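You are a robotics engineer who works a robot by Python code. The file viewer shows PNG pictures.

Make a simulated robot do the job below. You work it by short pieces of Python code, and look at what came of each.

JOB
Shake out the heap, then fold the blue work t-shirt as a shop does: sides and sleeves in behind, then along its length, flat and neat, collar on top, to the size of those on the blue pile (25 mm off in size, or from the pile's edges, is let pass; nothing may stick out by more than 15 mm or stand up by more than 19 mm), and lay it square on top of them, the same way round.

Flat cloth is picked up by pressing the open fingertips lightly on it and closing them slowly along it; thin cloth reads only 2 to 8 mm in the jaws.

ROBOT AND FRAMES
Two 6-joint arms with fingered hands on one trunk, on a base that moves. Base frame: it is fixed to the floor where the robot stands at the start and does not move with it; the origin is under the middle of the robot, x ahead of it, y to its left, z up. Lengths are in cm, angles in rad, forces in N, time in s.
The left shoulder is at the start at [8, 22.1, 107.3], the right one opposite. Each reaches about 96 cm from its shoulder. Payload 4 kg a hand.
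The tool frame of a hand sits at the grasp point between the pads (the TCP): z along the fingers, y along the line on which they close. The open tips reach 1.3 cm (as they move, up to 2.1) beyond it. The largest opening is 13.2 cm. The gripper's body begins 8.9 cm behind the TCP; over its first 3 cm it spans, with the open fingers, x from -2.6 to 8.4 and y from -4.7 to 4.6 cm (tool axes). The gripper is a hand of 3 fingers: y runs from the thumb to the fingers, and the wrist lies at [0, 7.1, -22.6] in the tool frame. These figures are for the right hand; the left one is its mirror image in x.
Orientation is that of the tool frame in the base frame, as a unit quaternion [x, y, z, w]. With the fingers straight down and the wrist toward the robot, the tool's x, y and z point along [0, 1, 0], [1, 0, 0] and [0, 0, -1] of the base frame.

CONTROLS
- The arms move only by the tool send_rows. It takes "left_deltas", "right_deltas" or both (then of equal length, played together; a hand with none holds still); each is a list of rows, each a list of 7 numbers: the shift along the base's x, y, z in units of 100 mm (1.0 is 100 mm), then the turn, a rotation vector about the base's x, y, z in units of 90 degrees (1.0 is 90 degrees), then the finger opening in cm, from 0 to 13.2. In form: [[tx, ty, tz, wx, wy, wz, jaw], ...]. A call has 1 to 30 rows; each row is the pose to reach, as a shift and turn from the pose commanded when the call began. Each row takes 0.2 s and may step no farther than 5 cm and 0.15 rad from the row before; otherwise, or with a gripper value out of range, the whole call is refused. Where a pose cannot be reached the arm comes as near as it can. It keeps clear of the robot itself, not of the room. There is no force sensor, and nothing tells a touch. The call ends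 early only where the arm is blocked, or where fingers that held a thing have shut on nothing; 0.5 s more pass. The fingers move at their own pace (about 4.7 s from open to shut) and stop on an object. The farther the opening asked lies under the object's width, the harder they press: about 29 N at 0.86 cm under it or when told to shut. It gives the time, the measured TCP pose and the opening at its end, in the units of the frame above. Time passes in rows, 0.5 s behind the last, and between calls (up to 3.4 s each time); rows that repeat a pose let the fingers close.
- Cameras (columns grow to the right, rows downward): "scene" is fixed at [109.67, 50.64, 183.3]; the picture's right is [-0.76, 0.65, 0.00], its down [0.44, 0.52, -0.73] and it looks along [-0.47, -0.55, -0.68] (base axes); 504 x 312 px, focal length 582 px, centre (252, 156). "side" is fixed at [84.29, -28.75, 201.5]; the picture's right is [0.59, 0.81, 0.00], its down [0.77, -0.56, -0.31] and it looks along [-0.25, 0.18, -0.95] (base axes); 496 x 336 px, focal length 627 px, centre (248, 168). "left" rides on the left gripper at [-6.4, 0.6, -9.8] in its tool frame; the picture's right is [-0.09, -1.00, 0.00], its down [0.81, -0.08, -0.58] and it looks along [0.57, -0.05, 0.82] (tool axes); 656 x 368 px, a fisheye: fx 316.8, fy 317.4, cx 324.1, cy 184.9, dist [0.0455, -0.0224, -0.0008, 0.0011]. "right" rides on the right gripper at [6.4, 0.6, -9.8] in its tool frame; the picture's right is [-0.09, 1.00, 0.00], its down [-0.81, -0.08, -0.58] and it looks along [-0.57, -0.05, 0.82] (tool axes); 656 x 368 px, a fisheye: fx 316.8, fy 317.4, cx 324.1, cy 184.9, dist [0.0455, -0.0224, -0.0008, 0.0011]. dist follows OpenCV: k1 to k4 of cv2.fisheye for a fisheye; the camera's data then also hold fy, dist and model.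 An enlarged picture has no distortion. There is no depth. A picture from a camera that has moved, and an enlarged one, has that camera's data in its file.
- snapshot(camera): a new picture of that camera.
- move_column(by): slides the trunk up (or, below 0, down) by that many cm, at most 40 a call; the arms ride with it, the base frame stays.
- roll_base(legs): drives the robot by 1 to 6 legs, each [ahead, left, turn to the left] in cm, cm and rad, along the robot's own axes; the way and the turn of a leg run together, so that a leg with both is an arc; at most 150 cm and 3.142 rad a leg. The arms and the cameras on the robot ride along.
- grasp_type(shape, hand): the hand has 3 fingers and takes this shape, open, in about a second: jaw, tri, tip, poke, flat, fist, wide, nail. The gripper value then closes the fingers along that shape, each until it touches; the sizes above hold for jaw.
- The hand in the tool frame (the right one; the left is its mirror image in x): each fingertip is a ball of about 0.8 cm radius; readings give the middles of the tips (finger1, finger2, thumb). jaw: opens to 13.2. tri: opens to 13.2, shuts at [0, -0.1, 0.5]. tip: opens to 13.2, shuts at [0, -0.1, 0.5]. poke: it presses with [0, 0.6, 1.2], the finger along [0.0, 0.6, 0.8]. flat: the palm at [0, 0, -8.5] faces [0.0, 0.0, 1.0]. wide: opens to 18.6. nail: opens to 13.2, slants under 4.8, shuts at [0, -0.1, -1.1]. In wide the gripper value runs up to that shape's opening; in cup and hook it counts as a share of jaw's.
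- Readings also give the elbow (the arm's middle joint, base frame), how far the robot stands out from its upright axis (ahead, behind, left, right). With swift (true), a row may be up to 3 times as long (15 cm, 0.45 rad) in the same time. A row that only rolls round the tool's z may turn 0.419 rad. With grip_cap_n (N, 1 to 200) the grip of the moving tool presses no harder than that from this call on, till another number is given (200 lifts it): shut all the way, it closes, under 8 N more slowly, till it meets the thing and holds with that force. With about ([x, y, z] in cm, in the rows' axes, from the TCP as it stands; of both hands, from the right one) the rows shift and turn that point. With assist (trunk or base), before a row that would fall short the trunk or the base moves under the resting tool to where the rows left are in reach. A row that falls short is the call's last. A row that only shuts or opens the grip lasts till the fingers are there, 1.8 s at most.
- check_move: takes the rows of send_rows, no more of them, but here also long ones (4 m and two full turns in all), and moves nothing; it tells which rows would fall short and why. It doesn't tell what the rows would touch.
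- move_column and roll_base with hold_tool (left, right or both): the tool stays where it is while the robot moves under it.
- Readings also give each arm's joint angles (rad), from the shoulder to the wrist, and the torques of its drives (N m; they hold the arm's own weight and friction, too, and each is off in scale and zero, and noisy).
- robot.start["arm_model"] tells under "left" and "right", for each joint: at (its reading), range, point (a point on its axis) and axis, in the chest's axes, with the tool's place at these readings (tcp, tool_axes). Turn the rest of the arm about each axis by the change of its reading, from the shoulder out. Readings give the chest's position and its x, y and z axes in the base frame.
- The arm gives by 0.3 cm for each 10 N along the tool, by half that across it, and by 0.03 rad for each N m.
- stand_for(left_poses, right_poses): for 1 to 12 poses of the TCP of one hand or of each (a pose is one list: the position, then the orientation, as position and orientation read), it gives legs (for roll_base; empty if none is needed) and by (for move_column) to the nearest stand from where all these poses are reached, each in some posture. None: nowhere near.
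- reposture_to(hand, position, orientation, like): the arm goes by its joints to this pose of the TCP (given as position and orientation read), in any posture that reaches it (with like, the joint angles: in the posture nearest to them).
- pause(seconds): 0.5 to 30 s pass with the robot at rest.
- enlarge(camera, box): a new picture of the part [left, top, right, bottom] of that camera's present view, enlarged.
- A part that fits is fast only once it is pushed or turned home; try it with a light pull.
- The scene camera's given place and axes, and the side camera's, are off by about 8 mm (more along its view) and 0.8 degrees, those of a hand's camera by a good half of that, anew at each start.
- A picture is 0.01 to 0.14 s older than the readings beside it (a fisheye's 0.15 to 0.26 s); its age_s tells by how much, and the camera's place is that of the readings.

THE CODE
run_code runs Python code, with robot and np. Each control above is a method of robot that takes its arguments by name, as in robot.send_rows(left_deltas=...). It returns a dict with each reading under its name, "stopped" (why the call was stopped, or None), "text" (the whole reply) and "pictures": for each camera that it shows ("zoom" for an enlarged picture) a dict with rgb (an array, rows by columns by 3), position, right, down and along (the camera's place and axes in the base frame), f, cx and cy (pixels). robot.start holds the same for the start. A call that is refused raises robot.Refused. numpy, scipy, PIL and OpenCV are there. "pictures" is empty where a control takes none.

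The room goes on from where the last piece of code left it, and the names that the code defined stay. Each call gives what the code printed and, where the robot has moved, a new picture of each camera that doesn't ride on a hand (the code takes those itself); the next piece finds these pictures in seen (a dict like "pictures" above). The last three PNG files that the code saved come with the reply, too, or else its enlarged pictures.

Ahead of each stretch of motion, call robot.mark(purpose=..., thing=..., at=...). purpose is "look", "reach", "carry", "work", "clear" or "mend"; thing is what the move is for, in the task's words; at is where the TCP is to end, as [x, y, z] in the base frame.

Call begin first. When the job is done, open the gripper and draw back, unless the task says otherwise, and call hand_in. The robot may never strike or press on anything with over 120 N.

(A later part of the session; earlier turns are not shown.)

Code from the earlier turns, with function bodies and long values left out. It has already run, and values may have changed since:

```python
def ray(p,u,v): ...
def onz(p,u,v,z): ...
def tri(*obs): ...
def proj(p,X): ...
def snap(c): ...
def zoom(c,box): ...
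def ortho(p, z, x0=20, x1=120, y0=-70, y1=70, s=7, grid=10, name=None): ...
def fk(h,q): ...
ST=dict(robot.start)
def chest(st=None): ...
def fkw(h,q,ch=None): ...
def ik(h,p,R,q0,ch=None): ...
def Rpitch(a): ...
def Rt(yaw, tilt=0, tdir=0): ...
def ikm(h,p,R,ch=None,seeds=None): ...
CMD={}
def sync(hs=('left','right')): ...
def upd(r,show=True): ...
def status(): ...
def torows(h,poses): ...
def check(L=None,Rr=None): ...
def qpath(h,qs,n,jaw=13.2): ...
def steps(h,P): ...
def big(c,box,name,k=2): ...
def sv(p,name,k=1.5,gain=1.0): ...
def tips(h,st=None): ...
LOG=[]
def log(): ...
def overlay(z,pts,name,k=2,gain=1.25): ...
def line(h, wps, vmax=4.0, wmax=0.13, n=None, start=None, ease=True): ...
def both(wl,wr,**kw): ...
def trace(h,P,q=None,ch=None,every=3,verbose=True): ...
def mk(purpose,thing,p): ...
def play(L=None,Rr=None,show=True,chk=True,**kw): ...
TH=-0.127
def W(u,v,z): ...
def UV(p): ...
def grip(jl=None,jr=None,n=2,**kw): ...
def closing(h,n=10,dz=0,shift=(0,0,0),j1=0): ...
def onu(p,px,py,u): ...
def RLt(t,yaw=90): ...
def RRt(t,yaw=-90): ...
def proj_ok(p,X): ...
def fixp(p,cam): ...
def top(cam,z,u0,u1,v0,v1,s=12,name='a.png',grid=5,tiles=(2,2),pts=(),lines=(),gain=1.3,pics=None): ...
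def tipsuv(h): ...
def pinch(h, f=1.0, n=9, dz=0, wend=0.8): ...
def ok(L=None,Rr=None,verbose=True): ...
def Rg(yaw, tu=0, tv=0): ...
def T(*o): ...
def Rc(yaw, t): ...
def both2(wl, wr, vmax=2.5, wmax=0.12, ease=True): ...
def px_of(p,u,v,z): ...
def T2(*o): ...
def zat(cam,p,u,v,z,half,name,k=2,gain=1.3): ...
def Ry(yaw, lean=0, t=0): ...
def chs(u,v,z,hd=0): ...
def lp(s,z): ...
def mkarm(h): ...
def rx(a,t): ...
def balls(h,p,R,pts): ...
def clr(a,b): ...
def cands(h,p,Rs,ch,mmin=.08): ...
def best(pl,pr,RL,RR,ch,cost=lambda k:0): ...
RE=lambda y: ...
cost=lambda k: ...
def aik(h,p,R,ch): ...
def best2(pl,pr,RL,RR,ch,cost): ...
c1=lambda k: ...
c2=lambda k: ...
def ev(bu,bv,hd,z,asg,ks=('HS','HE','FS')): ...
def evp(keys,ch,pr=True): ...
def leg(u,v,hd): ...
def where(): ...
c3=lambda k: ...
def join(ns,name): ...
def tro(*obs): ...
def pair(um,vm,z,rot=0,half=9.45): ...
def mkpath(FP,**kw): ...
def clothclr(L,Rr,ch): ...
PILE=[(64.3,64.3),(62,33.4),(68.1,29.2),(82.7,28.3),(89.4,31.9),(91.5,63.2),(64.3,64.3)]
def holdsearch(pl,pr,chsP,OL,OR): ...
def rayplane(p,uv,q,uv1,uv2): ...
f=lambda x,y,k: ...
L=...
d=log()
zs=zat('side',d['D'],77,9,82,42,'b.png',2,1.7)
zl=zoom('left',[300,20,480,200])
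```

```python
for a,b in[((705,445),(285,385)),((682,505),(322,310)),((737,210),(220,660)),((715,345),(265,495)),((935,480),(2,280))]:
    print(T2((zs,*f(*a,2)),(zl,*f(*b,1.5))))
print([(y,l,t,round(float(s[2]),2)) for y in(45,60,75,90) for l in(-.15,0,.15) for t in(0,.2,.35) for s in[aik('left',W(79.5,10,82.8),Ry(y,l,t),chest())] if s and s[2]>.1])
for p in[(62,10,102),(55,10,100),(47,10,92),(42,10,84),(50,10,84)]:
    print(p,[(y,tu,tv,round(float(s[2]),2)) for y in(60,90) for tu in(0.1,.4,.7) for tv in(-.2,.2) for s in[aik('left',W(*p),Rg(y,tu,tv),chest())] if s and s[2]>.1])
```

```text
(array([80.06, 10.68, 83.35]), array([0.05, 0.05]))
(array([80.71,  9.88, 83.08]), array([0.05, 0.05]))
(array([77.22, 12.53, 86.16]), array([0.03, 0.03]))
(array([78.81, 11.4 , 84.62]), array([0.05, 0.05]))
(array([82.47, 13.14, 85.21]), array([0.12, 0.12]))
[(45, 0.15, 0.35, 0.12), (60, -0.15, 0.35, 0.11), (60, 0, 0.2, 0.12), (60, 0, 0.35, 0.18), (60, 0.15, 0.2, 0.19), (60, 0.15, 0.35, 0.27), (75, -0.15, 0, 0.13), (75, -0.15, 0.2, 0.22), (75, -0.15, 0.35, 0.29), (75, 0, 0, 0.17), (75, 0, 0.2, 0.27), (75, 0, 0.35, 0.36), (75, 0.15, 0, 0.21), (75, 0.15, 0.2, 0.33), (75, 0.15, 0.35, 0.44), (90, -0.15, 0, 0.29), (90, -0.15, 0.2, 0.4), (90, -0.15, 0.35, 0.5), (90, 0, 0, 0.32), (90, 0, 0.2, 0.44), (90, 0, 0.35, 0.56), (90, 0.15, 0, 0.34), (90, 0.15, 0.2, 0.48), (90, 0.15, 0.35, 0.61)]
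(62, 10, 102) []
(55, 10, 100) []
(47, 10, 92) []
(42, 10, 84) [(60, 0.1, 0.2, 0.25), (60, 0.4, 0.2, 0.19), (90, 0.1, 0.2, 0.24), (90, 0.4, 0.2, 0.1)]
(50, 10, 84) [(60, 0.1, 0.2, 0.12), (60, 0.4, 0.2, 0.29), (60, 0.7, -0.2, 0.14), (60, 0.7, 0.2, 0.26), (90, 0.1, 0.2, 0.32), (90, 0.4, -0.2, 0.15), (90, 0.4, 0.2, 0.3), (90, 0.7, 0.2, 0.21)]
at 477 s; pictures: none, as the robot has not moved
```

```python
x,y,th=ST['robot x, y, heading'];bu,bv,_=UV([x,y,0]);hd=np.degrees(th-TH)
def bestor(h,p,ch,yaws,tus,tvs,cost=lambda y,a,b:np.hypot(a,b),mm=.12):
    o=[]
    for y in yaws:
        for a in tus:
            for b in tvs:
                s=aik(h,W(*p),Rg(y,a,b),ch)
                if s and s[2]>mm:
                    ec=ch[1].T@(s[1][1]-ch[0])
                    if not(abs(ec[1])<20 and ec[0]<20):o.append((round(cost(y,a,b),2),y,a,b))
    return min(o)[1:] if o else None
PT=[(80,10,83),(70,10,96),(61,10,101.5),(50,10,95),(41.5,10,82),(84,9,83),(90,10,103),(94,10,101),(68,10,83)]
for st in[(bu,bv,hd,142),(bu,bv,hd,148),(bu,bv,hd,154),(15.7,-6,-13,143),(15.7,-3,0,143)]:
    ch=chs(st[0],st[1],st[3],st[2])
    for yy in(60,80):print(np.round(st),yy,[bestor('left',p,ch,[yy],(0,.15,.3,.45,.6,.75,.9),(-.4,-.2,0,.2,.4)) for p in PT])
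print([k for k in ST if 'col' in k or 'trunk' in k],[ST[k] for k in ST if 'col' in k or 'trunk' in k])
```

```text
[ 20.  -7. -13. 142.] 60 [(60, 0.15, 0), (60, 0.6, 0), None, None, (60, 0.3, 0.2), (60, 0, 0), (60, 0.75, 0), (60, 0.6, 0), (60, 0.3, 0)]
[ 20.  -7. -13. 142.] 80 [(80, 0, 0), (80, 0.45, 0), None, None, (80, 0, 0.4), (80, 0, 0), (80, 0.45, 0), (80, 0.15, 0), (80, 0, 0)]
[ 20.  -7. -13. 148.] 60 [(60, 0, 0), (60, 0.45, 0), (60, 0.6, 0.4), (60, 0.3, 0.4), (60, 0.3, 0.2), (60, 0, 0), (60, 0.45, 0.2), (60, 0.3, 0), (60, 0.15, 0)]
[ 20.  -7. -13. 148.] 80 [(80, 0, 0), (80, 0.15, 0.2), (80, 0.3, 0.2), (80, 0, 0.4), (80, 0, 0.4), (80, 0, 0), (80, 0.15, 0), (80, 0, 0), (80, 0, 0)]
[ 20.  -7. -13. 154.] 60 [(60, 0, 0), (60, 0.3, 0), (60, 0.45, 0.4), (60, 0.15, 0.4), (60, 0.3, 0.2), (60, 0.15, 0), (60, 0.3, 0), (60, 0.15, 0), (60, 0, 0)]
[ 20.  -7. -13. 154.] 80 [(80, 0, 0), (80, 0, 0), (80, 0.15, 0.2), (80, 0, 0.4), (80, 0, 0.4), (80, 0.15, 0), (80, 0, 0), (80, 0, 0), (80, 0, 0)]
[ 16.  -6. -13. 143.] 60 [(60, 0, 0), (60, 0.6, 0), None, (60, 0.9, 0.4), (60, 0, 0.2), (60, 0, 0), (60, 0.6, 0), (60, 0.3, 0), (60, 0.15, 0.2)]
[ 16.  -6. -13. 143.] 80 [(80, 0, 0), (80, 0.3, 0), (80, 0.45, 0), (80, 0.9, 0.2), (80, 0.3, 0.2), (80, 0, 0), (80, 0.15, -0.2), (80, 0, 0), (80, 0, 0)]
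[ 16.  -3.   0. 143.] 60 [(60, 0, 0), (60, 0.45, 0), (60, 0.6, 0), (60, 0.45, 0), (60, 0, 0), (60, 0.15, 0), (60, 0.15, 0), (60, 0.3, 0), (60, 0.15, 0)]
[ 16.  -3.   0. 143.] 80 [(80, 0, 0), (80, 0.15, 0), (80, 0.45, 0), (80, 0.15, 0), (80, 0, 0), (80, 0.15, 0), (80, 0, 0), (80, 0.15, 0), (80, 0, 0)]
['trunk travel left (down, up)'] [[-67.4, 16.6]]
at 477 s; pictures: none, as the robot has not moved
```

```python
mk('mend','near sleeve of the blue work t-shirt',W(79.8,10.2,82.9))
r=robot.move_column(by=11,hold_tool='left');upd(r,False);sync();where()
L=line('left',[(W(79.6,10.0,88),Ry(70,0,.15),2.3),(W(80,10.0,83.0),Ry(72,0,.05),2.3)],vmax=2);print(ok(L));play(L,show=False);print(tipsuv('left'));sv(snap('left'),'a.png',1.3,1.2)
play(pinch('left',0,6),chk=False);sv(snap('left'),'b.png',1.3,1.2)
```

```text
base [19.8 -7.2] -13.1 chest z 153.09 L [76. 13. 92.] R [ 60.  -19.  107.1]
True
[[81.85 11.4  82.64]
 [79.5  12.3  82.46]
 [79.49  7.98 82.69]]
left [80.66, -0.23, 83.07] w 0.5 q [ 0.33  0.38  0.    0.89  0.65 -1.55  1.03] cmd [80.62 -0.21 83.  ]
right [57.07, -26.4, 107.15] w 2.66 q [-0.41 -0.27  0.    2.27  0.51 -1.16  2.27] cmd [ 57.07 -26.4  107.1 ]
t 483.5 chest [18.83, -9.95, 153.09] base [18.69, -9.68, -0.355]
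at 484 s; pictures: scene, side, a.png, b.png
```

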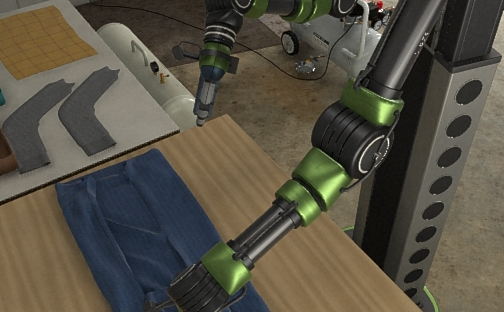

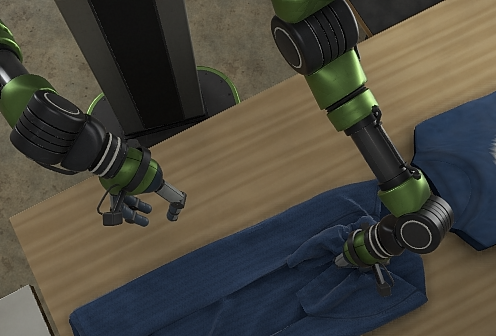

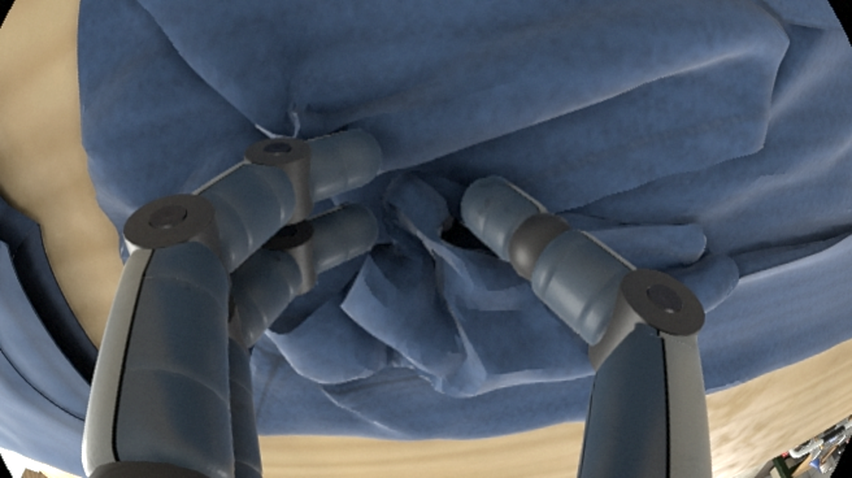

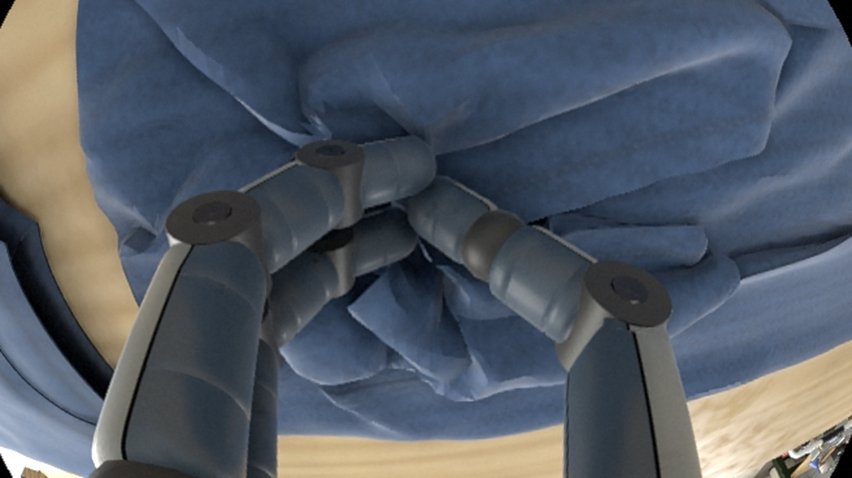

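```python
L=line('left',[(W(79,10,87),Rg(72,.1,0),0),(W(72,10,96),Rg(72,.22,.08),0),(W(64,10,102),Rg(74,.28,.2),0),(W(56,10,100),Rg(74,.2,.35),0)],vmax=2.6)
print(len(L),ok(L));play(L)
d=log();sv(d['L'],'b.png',1.5,1.2);top('side',81,45,98,-15,35,s=18,name='a.png',gain=1.4);zat('scene',d['S'],62,5,88,90,'c.png',2,1.5);
```

```text
15 True
left [56.79, 2.79, 100.11] w 0.29 q [ 0.06 -0.45  0.    2.3   0.33 -1.79  1.51] cmd [ 56.82   2.83 100.  ]
right [57.04, -26.43, 107.16] w 2.66 q [-0.41 -0.27  0.    2.27  0.51 -1.16  2.27] cmd [ 57.07 -26.4  107.1 ]
t 487.1 chest [18.65, -9.95, 153.09] base [18.69, -9.68, -0.355]
at 487 s; pictures: scene, side, b.png, a.png, c.png
```

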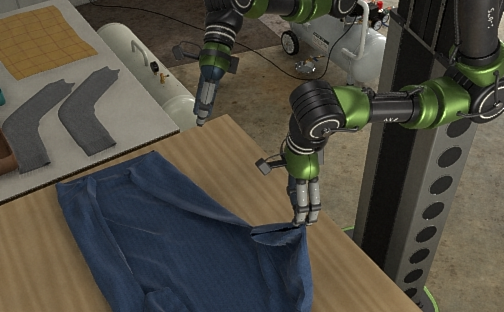

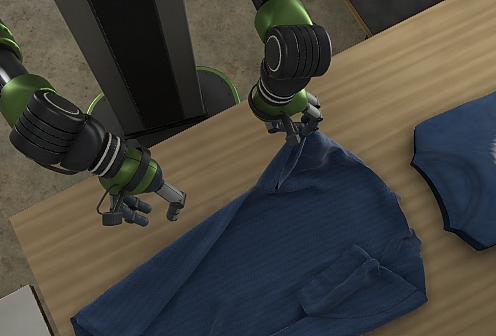

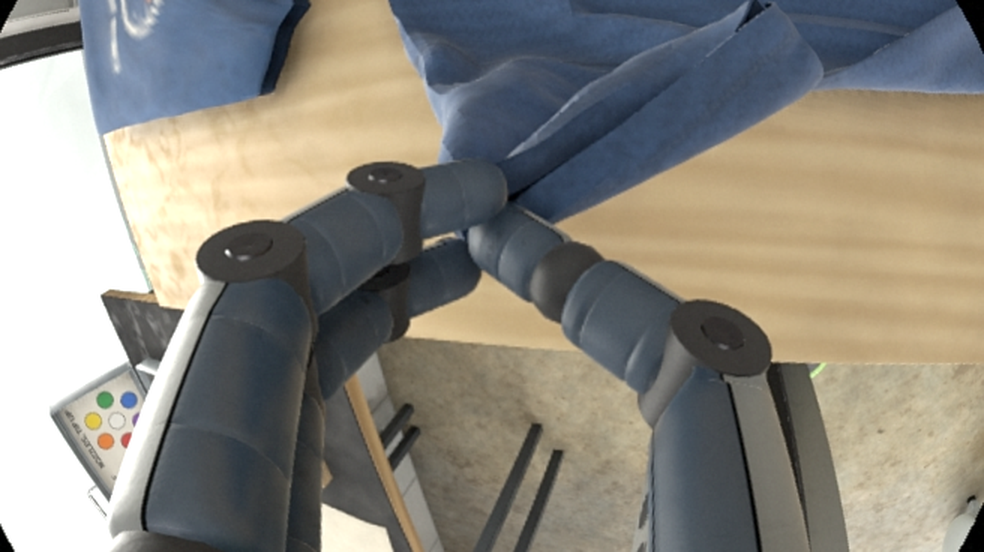

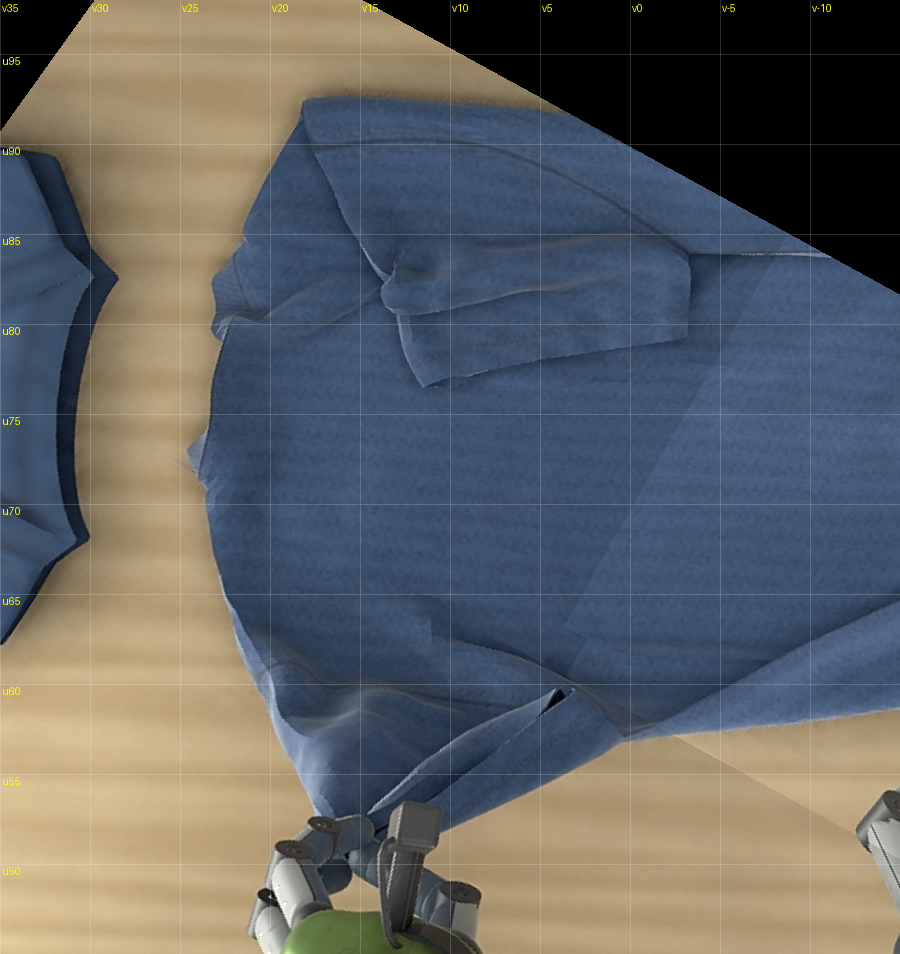

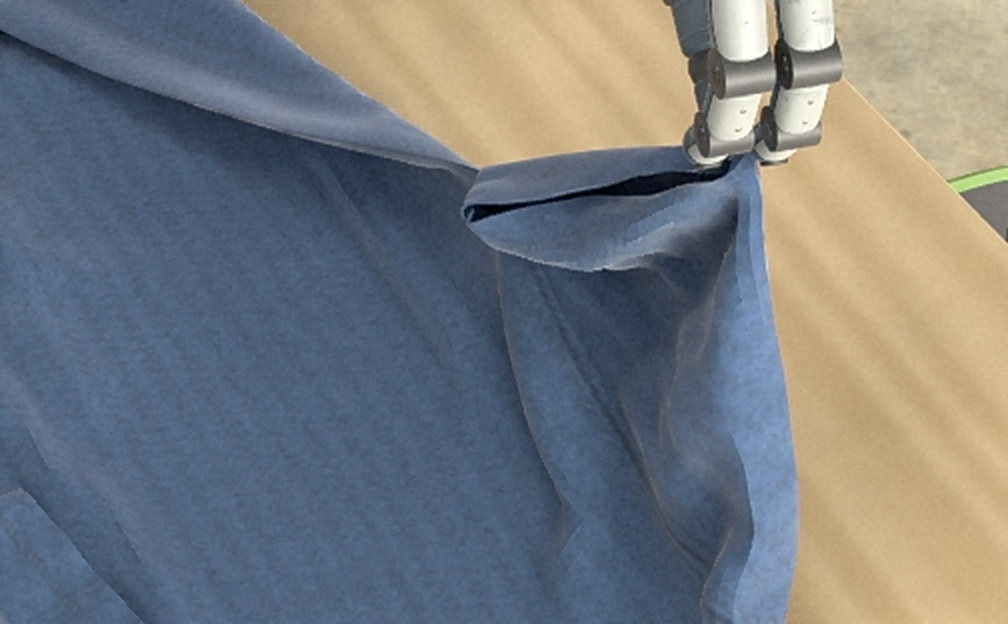

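```python
L=line('left',[(W(49.5,10.3,93.5),Rg(72,.15,.38),0),(W(44,10.6,86.5),Rg(70,.15,.35),0),(W(41,11,83),Rg(68,.2,.3),0)],vmax=2.2)
print(len(L),ok(L));play(L)
d=log();sv(d['L'],'b.png',1.5,1.2);top('side',80.7,36,98,-15,35,s=16,name='a.png',gain=1.4);
```

```text
12 True
left [42.02, 5.65, 83.1] w 0.0 q [-0.04 -0.77  0.    1.94  0.38 -1.18  1.28] cmd [42.06  5.72 83.  ]
right [56.98, -26.41, 107.18] w 2.66 q [-0.41 -0.27  0.    2.27  0.51 -1.16  2.27] cmd [ 57.07 -26.4  107.1 ]
t 490.8 chest [18.58, -9.92, 153.09] base [18.69, -9.68, -0.355]
at 491 s; pictures: scene, side, b.png, a.png
```

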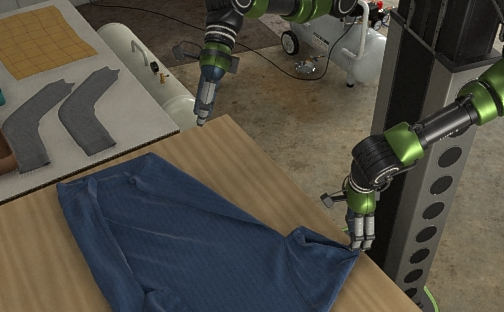

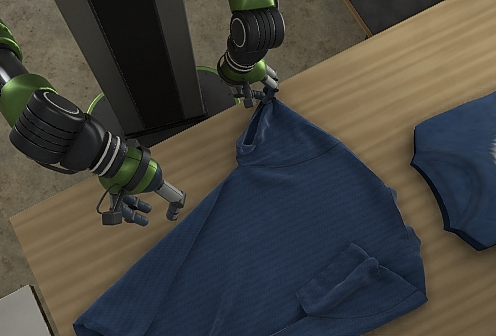

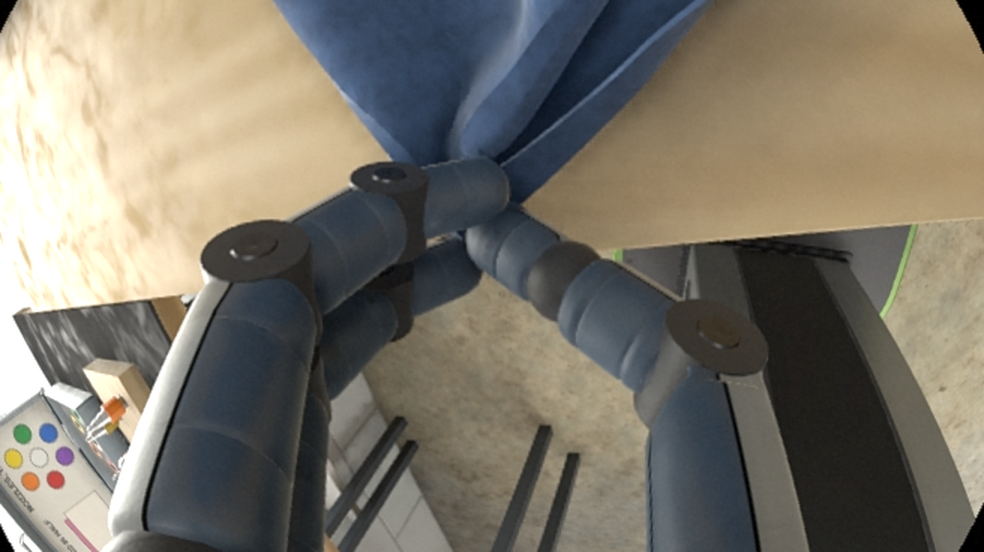

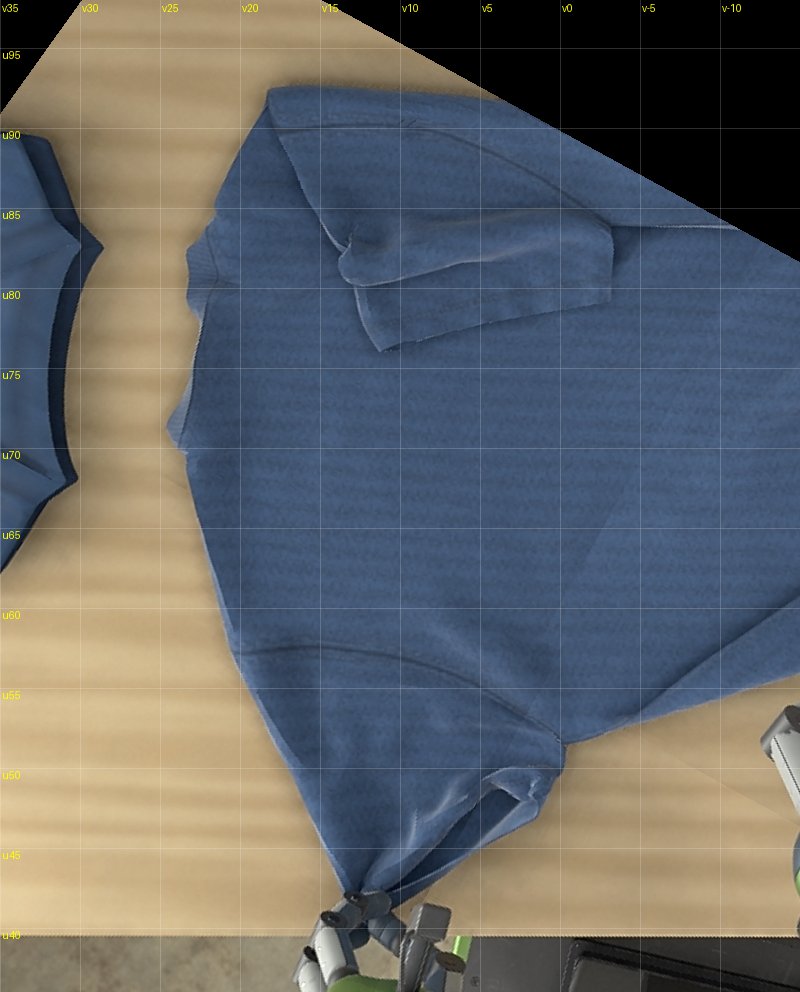

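```python
L=line('left',[(W(41,11,82.8),Rg(68,.2,.3),2.4)],n=5,ease=False);L+=[L[-1]]
L+=line('left',[(W(41.5,11.5,87),Rg(68,.2,.3),2.4),(W(55,18,92),Rg(80,.2,.2),2.4),(W(69,23,90),Rg(90,.08,0.05),2.4),(W(71.3,23.6,86.5),Rg(90,.05,0.1),2.4)],start=L[-1],vmax=3)
print(len(L),ok(L));play(L)
d=log();sv(d['L'],'b.png',1.5,1.2);zl=zoom('left',[200,60,440,300]);overlay(zl,[],'c.png',1.5,1.3);zs=zat('side',d['D'],74,22,81,40,'a.png',2,1.7)
```

```text
["left hand would fall short: row 10, 11, 12, 13, 14, 15, 16, 17, 18, 19, 20, 21, 22, 23 (row 10: the arm would meet the robot's body; short by 0.6 cm and 0.017 rad; anothe"]
23 False
Traceback (most recent call last):
  File "code186", line 3, in <module>
    print(len(L),ok(L));play(L)
                        ~~~~^^^
  File "code19", line 10, in play
    if 'fall short' in r['text']: raise RuntimeError('CHECK n=%d: '%n+r['text'][:700])
                                  ^^^^^^^^^^^^^^^^^^^^^^^^^^^^^^^^^^^^^^^^^^^^^^^^^^^^
RuntimeError: CHECK n=23: left hand would fall short: row 10, 11, 12, 13, 14, 15, 16, 17, 18, 19, 20, 21, 22, 23 (row 10: the arm would meet the robot's body; short by 0.6 cm and 0.017 rad; another posture of the arm reaches the last pose; with assist the robot looks for a place from which the rows are in reach)
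left fingertips at the last pose, as now bent (base frame): [[74.9, 14.5, 86.4], [72.6, 15.2, 86.1], [73.7, 13.9, 86.3]]
at 491 s; pictures: scene, side
```

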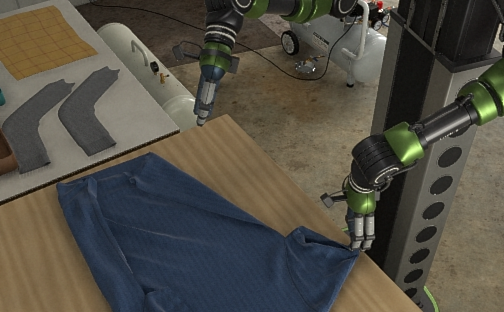

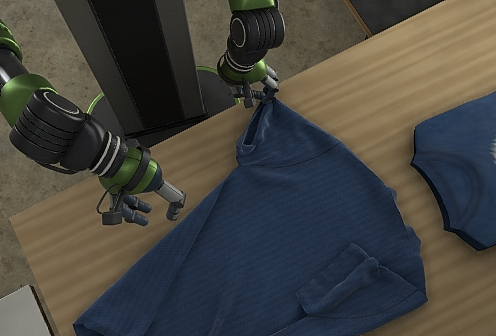

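```python
L=line('left',[(W(41,11,82.8),Rg(68,.2,.3),2.4)],n=5,ease=False);L+=[L[-1]]
L+=line('left',[(W(42.3,10.8,86),Rg(68,.16,.35),2.4),(W(53,11,89),Rg(74,.1,.35),2.4),(W(64,16,90),Rg(84,.06,.22),2.4),(W(70.3,22.5,88.5),Rg(90,.05,0.1),2.4),(W(71.3,23.6,86.5),Rg(90,.05,0.1),2.4)],start=L[-1],vmax=3)
print(len(L),ok(L));play(L)
d=log();sv(d['L'],'b.png',1.5,1.2);zl=zoom('left',[200,60,440,300]);overlay(zl,[],'c.png',1.5,1.3);zs=zat('side',d['D'],74,22,81,40,'a.png',2,1.7)
```

```text
21 True
left [73.66, 14.25, 86.53] w 2.39 q [ 0.63  0.09  0.    1.41  0.57 -1.7   1.16] cmd [73.71 14.38 86.5 ]
right [57.07, -26.39, 107.16] w 2.66 q [-0.41 -0.27  0.    2.27  0.51 -1.16  2.27] cmd [ 57.07 -26.4  107.1 ]
t 497.7 chest [18.76, -9.91, 153.09] base [18.69, -9.68, -0.355]
at 498 s; pictures: scene, side, b.png, c.png, a.png
```

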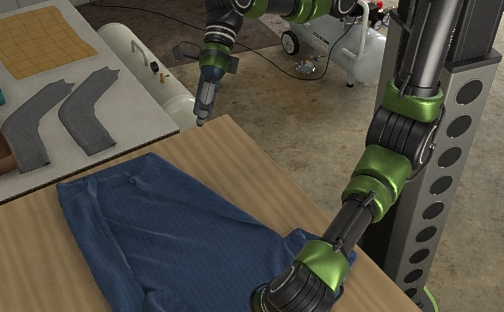

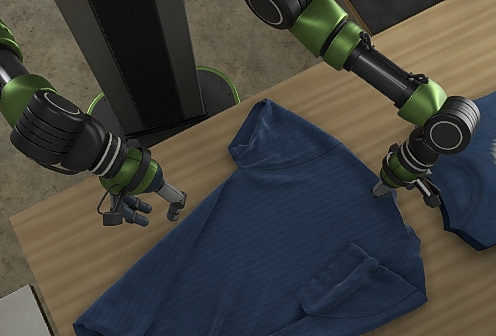

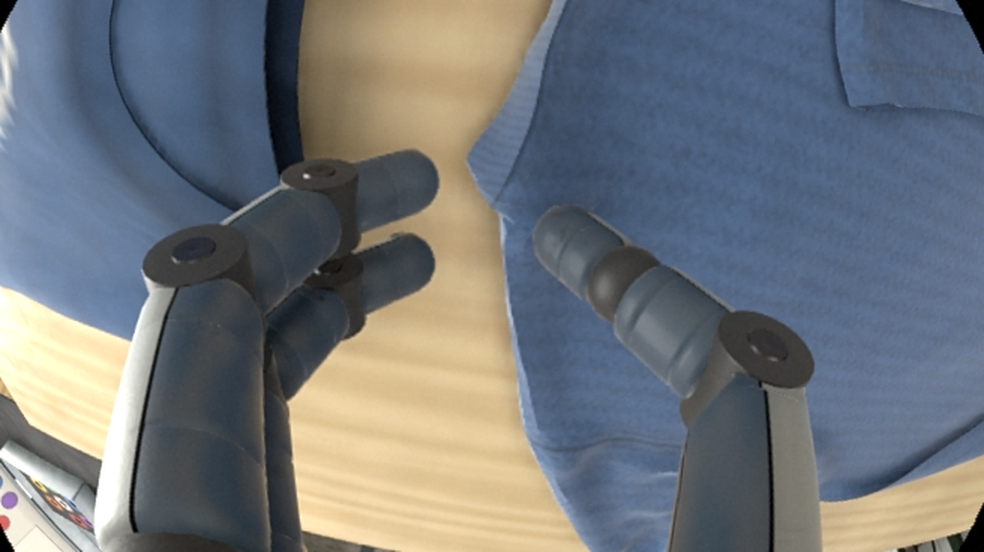

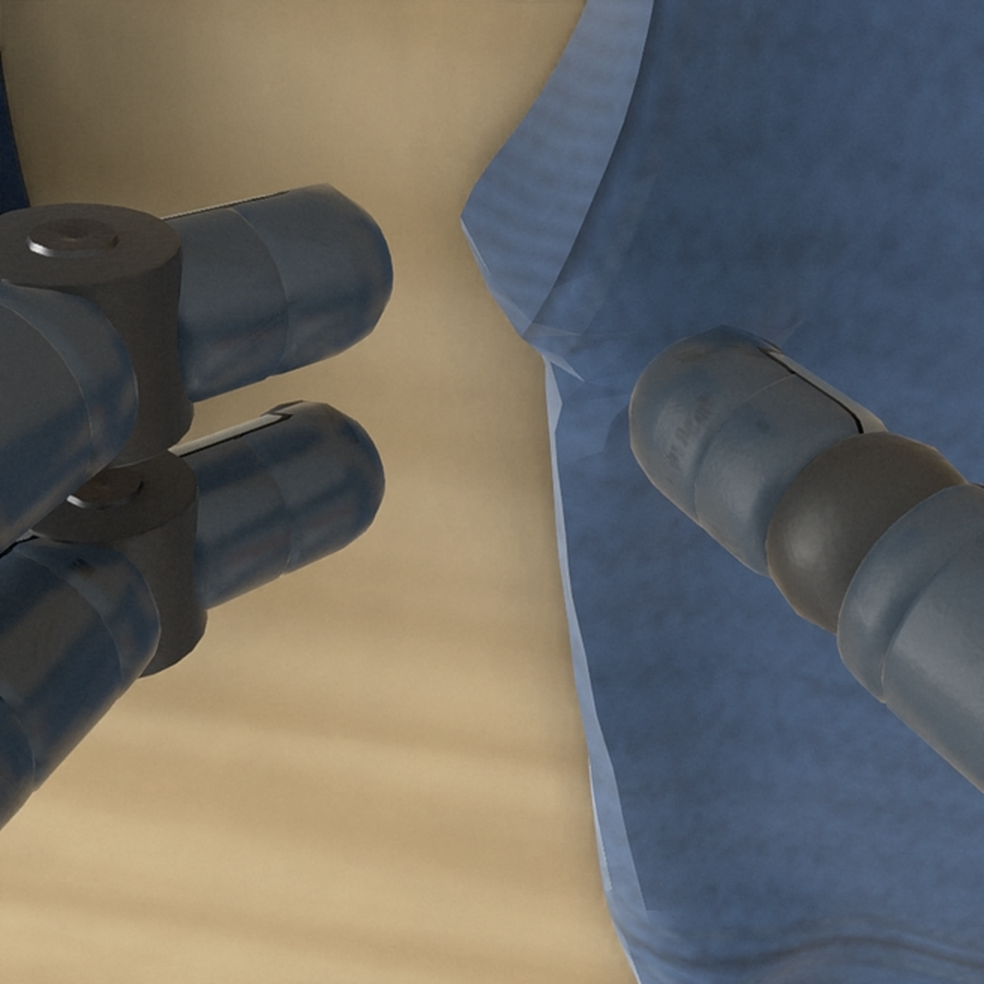

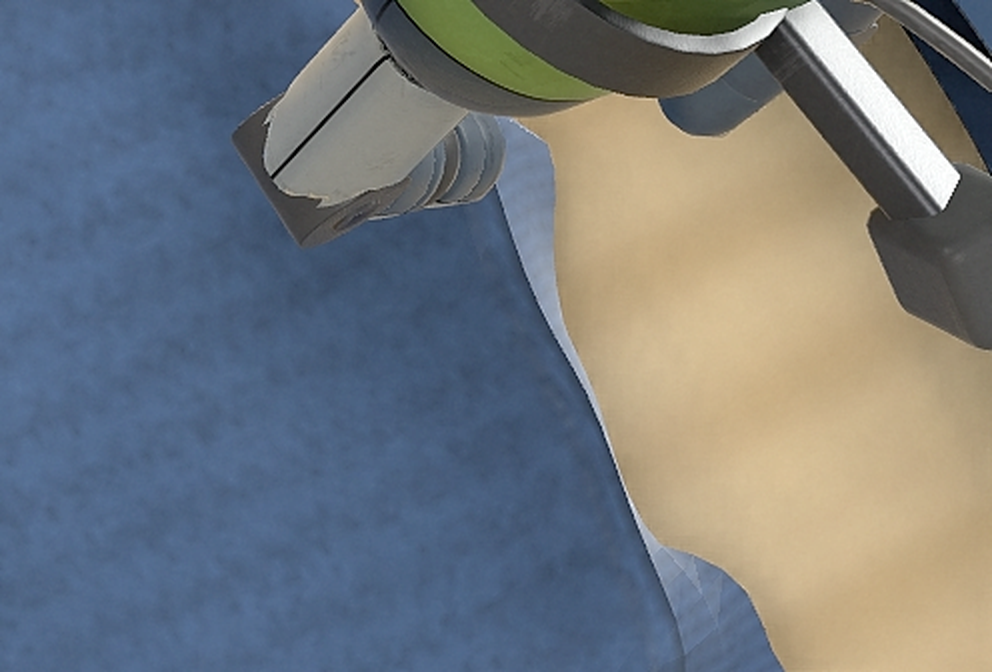

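```python
mk('mend','far sleeve of the blue work t-shirt',W(77.9,10.5,81.7))
L=line('left',[(W(75,15,88),Ry(96,0,.05),2.4),(W(77.9,10.5,85),Ry(100,-.03,0),2.4)],vmax=2.5);play(L,show=False)
d=log();top('left',80.8,68,88,0,20,s=30,name='a.png',pics=[d['L']],gain=1.3)
L=line('left',[(W(77.9,10.5,81.72),Ry(100,-.03,0),2.4)],vmax=1.3);play(L);print(tipsuv('left'));sv(snap('left'),'b.png',1.4,1.2)
```

```text
left [78.54, 0.43, 81.83] w 2.39 q [ 0.36  0.24  0.    1.04  0.75 -1.33  1.41] cmd [78.6   0.55 81.72]
right [57.08, -26.4, 107.16] w 2.66 q [-0.41 -0.27  0.    2.27  0.51 -1.16  2.27] cmd [ 57.07 -26.4  107.1 ]
t 501.0 chest [18.81, -9.95, 153.1] base [18.69, -9.68, -0.355]
[[78.73 12.5  81.34]
 [76.28 12.04 81.25]
 [78.25  8.23 81.43]]
at 501 s; pictures: scene, side, a.png, b.png
```

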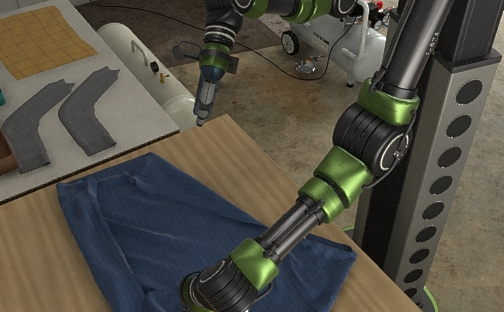

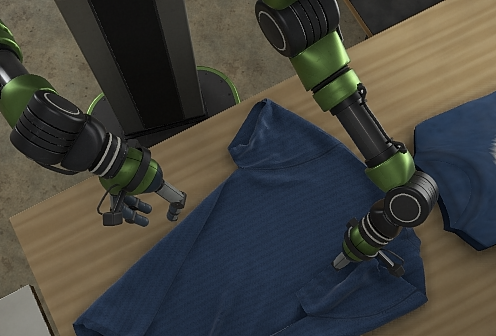

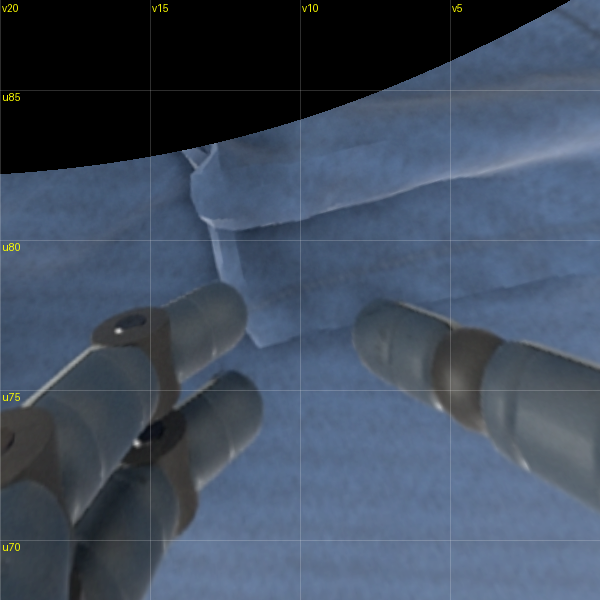

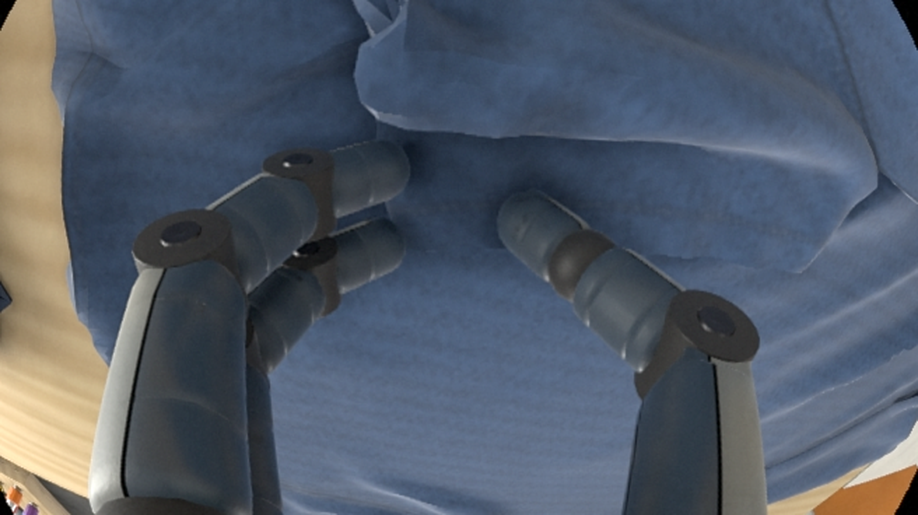

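```python
import inspect
mk('mend','far sleeve of the blue t-shirt',W(77.9,11.3,84.7))
a=pinch('left',-.7,7)
r=play(a,chk=False)
p=CMD['left'][0]
try:
    r=play(line('left',[(p+np.array([0,0,3.0]),None,0)],vmax=1.0),chk=False)
except RuntimeError as e: print(e)
d=log()
top('side',81,35,100,-25,45,s=10,name='a.png')
sv(d['L'],'b.png',2,1.4)
```

```text
left [78.54, 0.99, 81.8] w 0.77 q [ 0.37  0.24  0.    1.04  0.75 -1.34  1.4 ] cmd [78.58  1.11 81.72]
right [57.07, -26.41, 107.15] w 2.66 q [-0.41 -0.27  0.    2.27  0.51 -1.16  2.27] cmd [ 57.07 -26.4  107.1 ]
t 503.2 chest [18.8, -9.95, 153.09] base [18.69, -9.68, -0.355]
left [78.52, 0.97, 84.78] w 0.38 q [ 0.37  0.21  0.    1.18  0.74 -1.42  1.47] cmd [78.58  1.11 84.72]
right [57.07, -26.41, 107.15] w 2.66 q [-0.41 -0.27  0.    2.27  0.51 -1.16  2.27] cmd [ 57.07 -26.4  107.1 ]
t 504.5 chest [18.8, -9.95, 153.09] base [18.69, -9.68, -0.355]
at 504 s; pictures: scene, side, a.png, b.png
```

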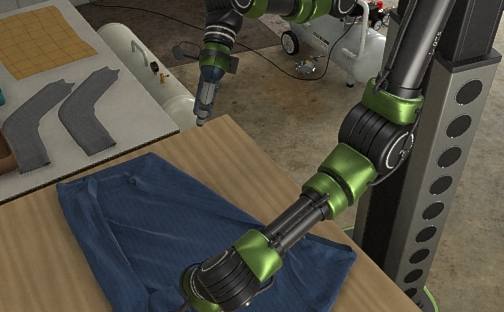

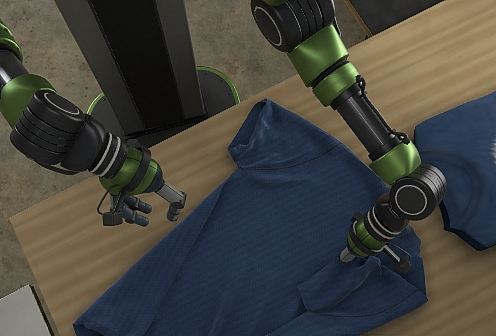

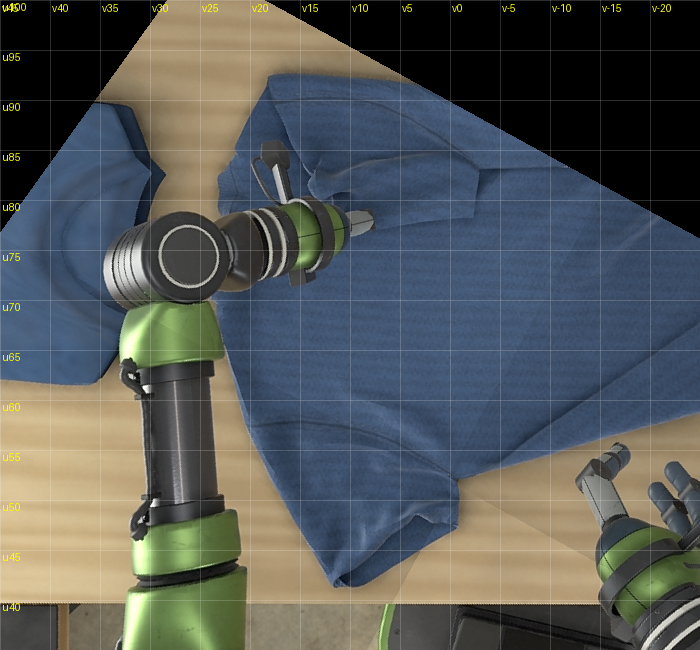

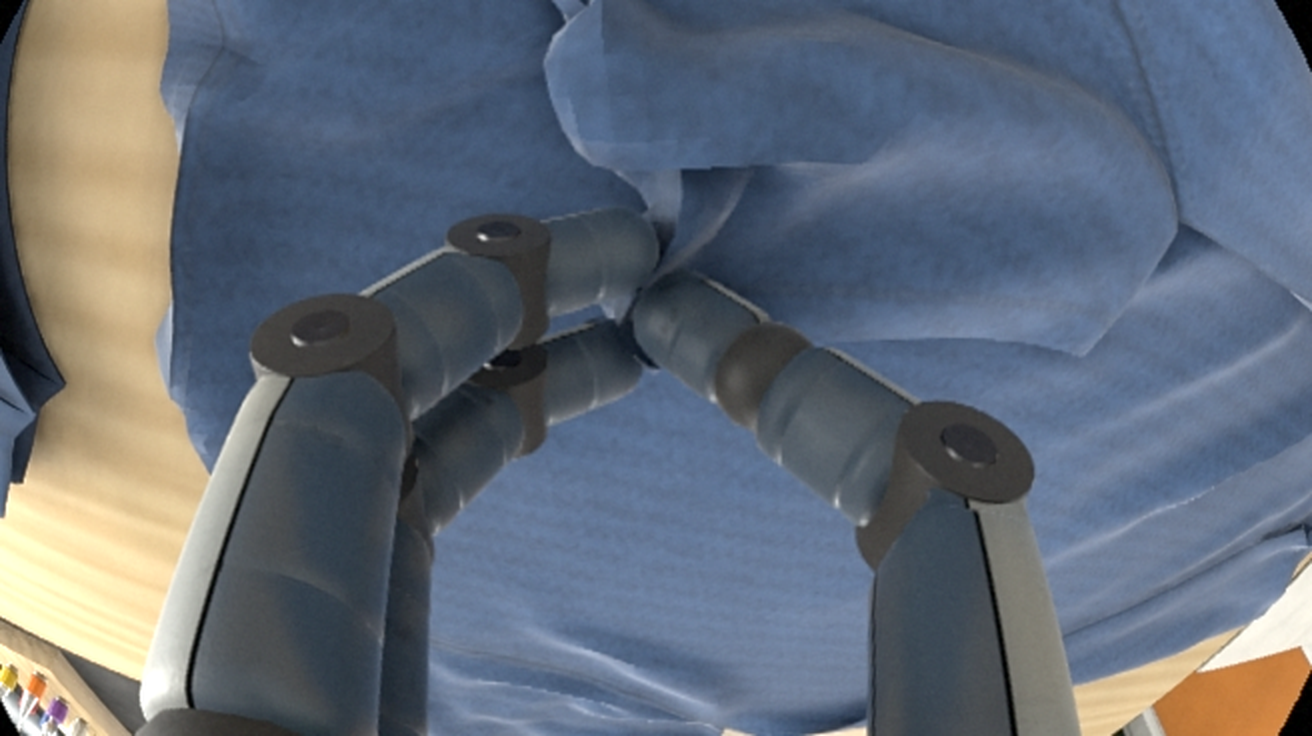

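```python
mk('mend','far sleeve of the blue t-shirt',W(71.5,9.9,83.3))
try:
    r=play(line('left',[(W(71.5,9.9,83.3),None,0)],vmax=1.5),chk=False)
except RuntimeError as e: print(e)
d=log()
top('side',81,35,100,-25,45,s=10,name='a.png')
sv(d['L'],'b.png',2,1.4)
```

```text
left [72.18, 0.62, 83.38] w 0.29 q [ 0.36  0.03  0.    1.35  0.74 -1.41  1.47] cmd [72.18  0.76 83.3 ]
right [57.07, -26.42, 107.15] w 2.66 q [-0.41 -0.27  0.    2.27  0.51 -1.16  2.27] cmd [ 57.07 -26.4  107.1 ]
t 506.2 chest [18.76, -9.95, 153.09] base [18.69, -9.68, -0.355]
at 507 s; pictures: scene, side, a.png, b.png
```

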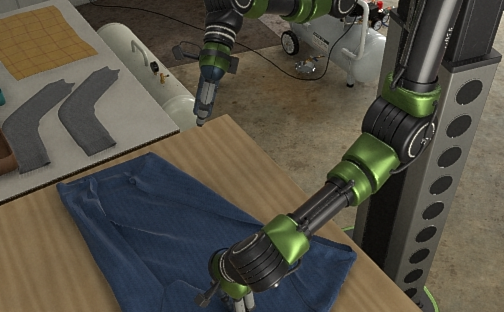

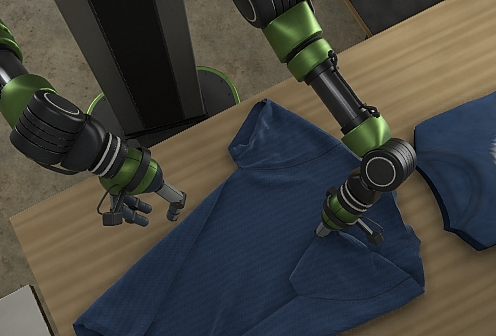

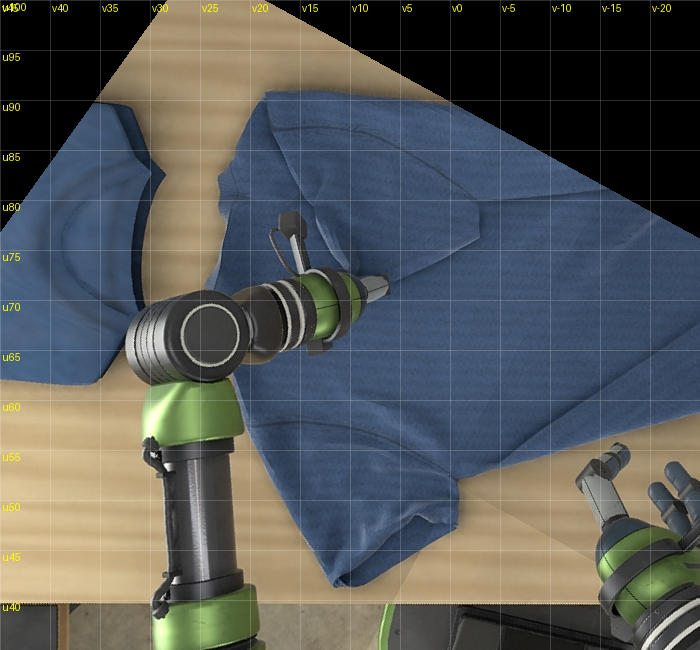

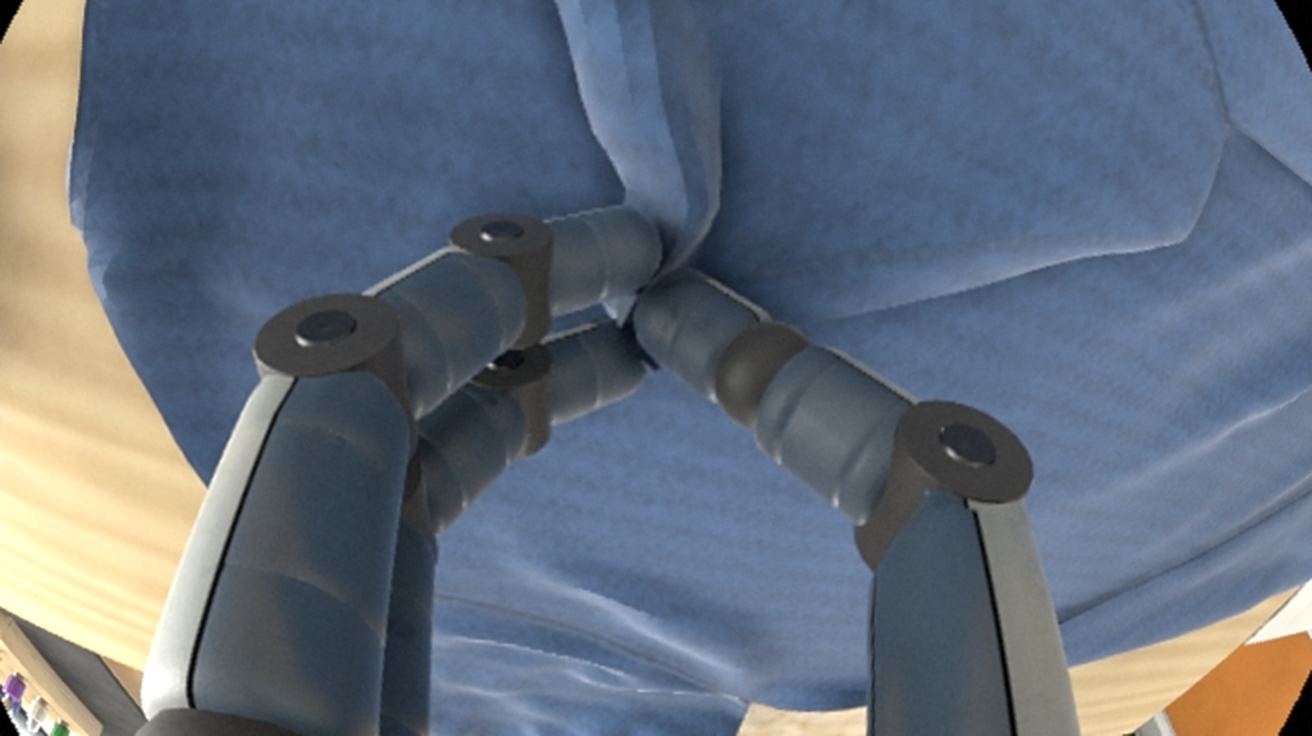

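```python
mk('mend','far sleeve of the blue t-shirt',W(69.7,9.6,82.0))
try:
    r=play(line('left',[(W(69.7,9.6,82.0),Ry(100,.04,0),0)],vmax=.8),chk=False)
except RuntimeError as e: print(e)
mk('clear','far sleeve of the blue t-shirt',W(66,10.5,92))
p,R,j=CMD['left'];y=R[:,1].copy();y[2]=0;y/=np.linalg.norm(y)
a=[(p+y*w/2*.8,R,w) for w in np.linspace(.6,3.2,6)];a+=[a[-1]]
b=line('left',[(a[-1][0]+np.array([0,0,4]),R,3.2),(W(64,11,93),Ry(100,0,0),3.2)],vmax=3,start=list(a[-1]))
try:
    r=play(a+b,chk=False)
except RuntimeError as e: print(e)
d=log()
top('side',81,35,100,-25,45,s=10,name='a.png')
sv(d['L'],'b.png',2,1.4)
```

```text
left [70.38, 0.55, 82.12] w 0.29 q [ 0.32 -0.01  0.    1.38  0.67 -1.36  1.51] cmd [70.35  0.69 82.  ]
right [57.07, -26.42, 107.15] w 2.66 q [-0.41 -0.27  0.    2.27  0.51 -1.16  2.27] cmd [ 57.07 -26.4  107.1 ]
t 508.1 chest [18.75, -9.96, 153.09] base [18.69, -9.68, -0.355]
left [64.87, 2.61, 93.09] w 3.16 q [ 0.41 -0.2   0.    1.88  0.7  -1.66  1.64] cmd [64.88  2.81 93.  ]
right [57.07, -26.43, 107.15] w 2.66 q [-0.41 -0.27  0.    2.27  0.51 -1.16  2.27] cmd [ 57.07 -26.4  107.1 ]
t 511.3 chest [18.7, -9.95, 153.09] base [18.68, -9.68, -0.357]
at 511 s; pictures: scene, side, a.png, b.png
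```

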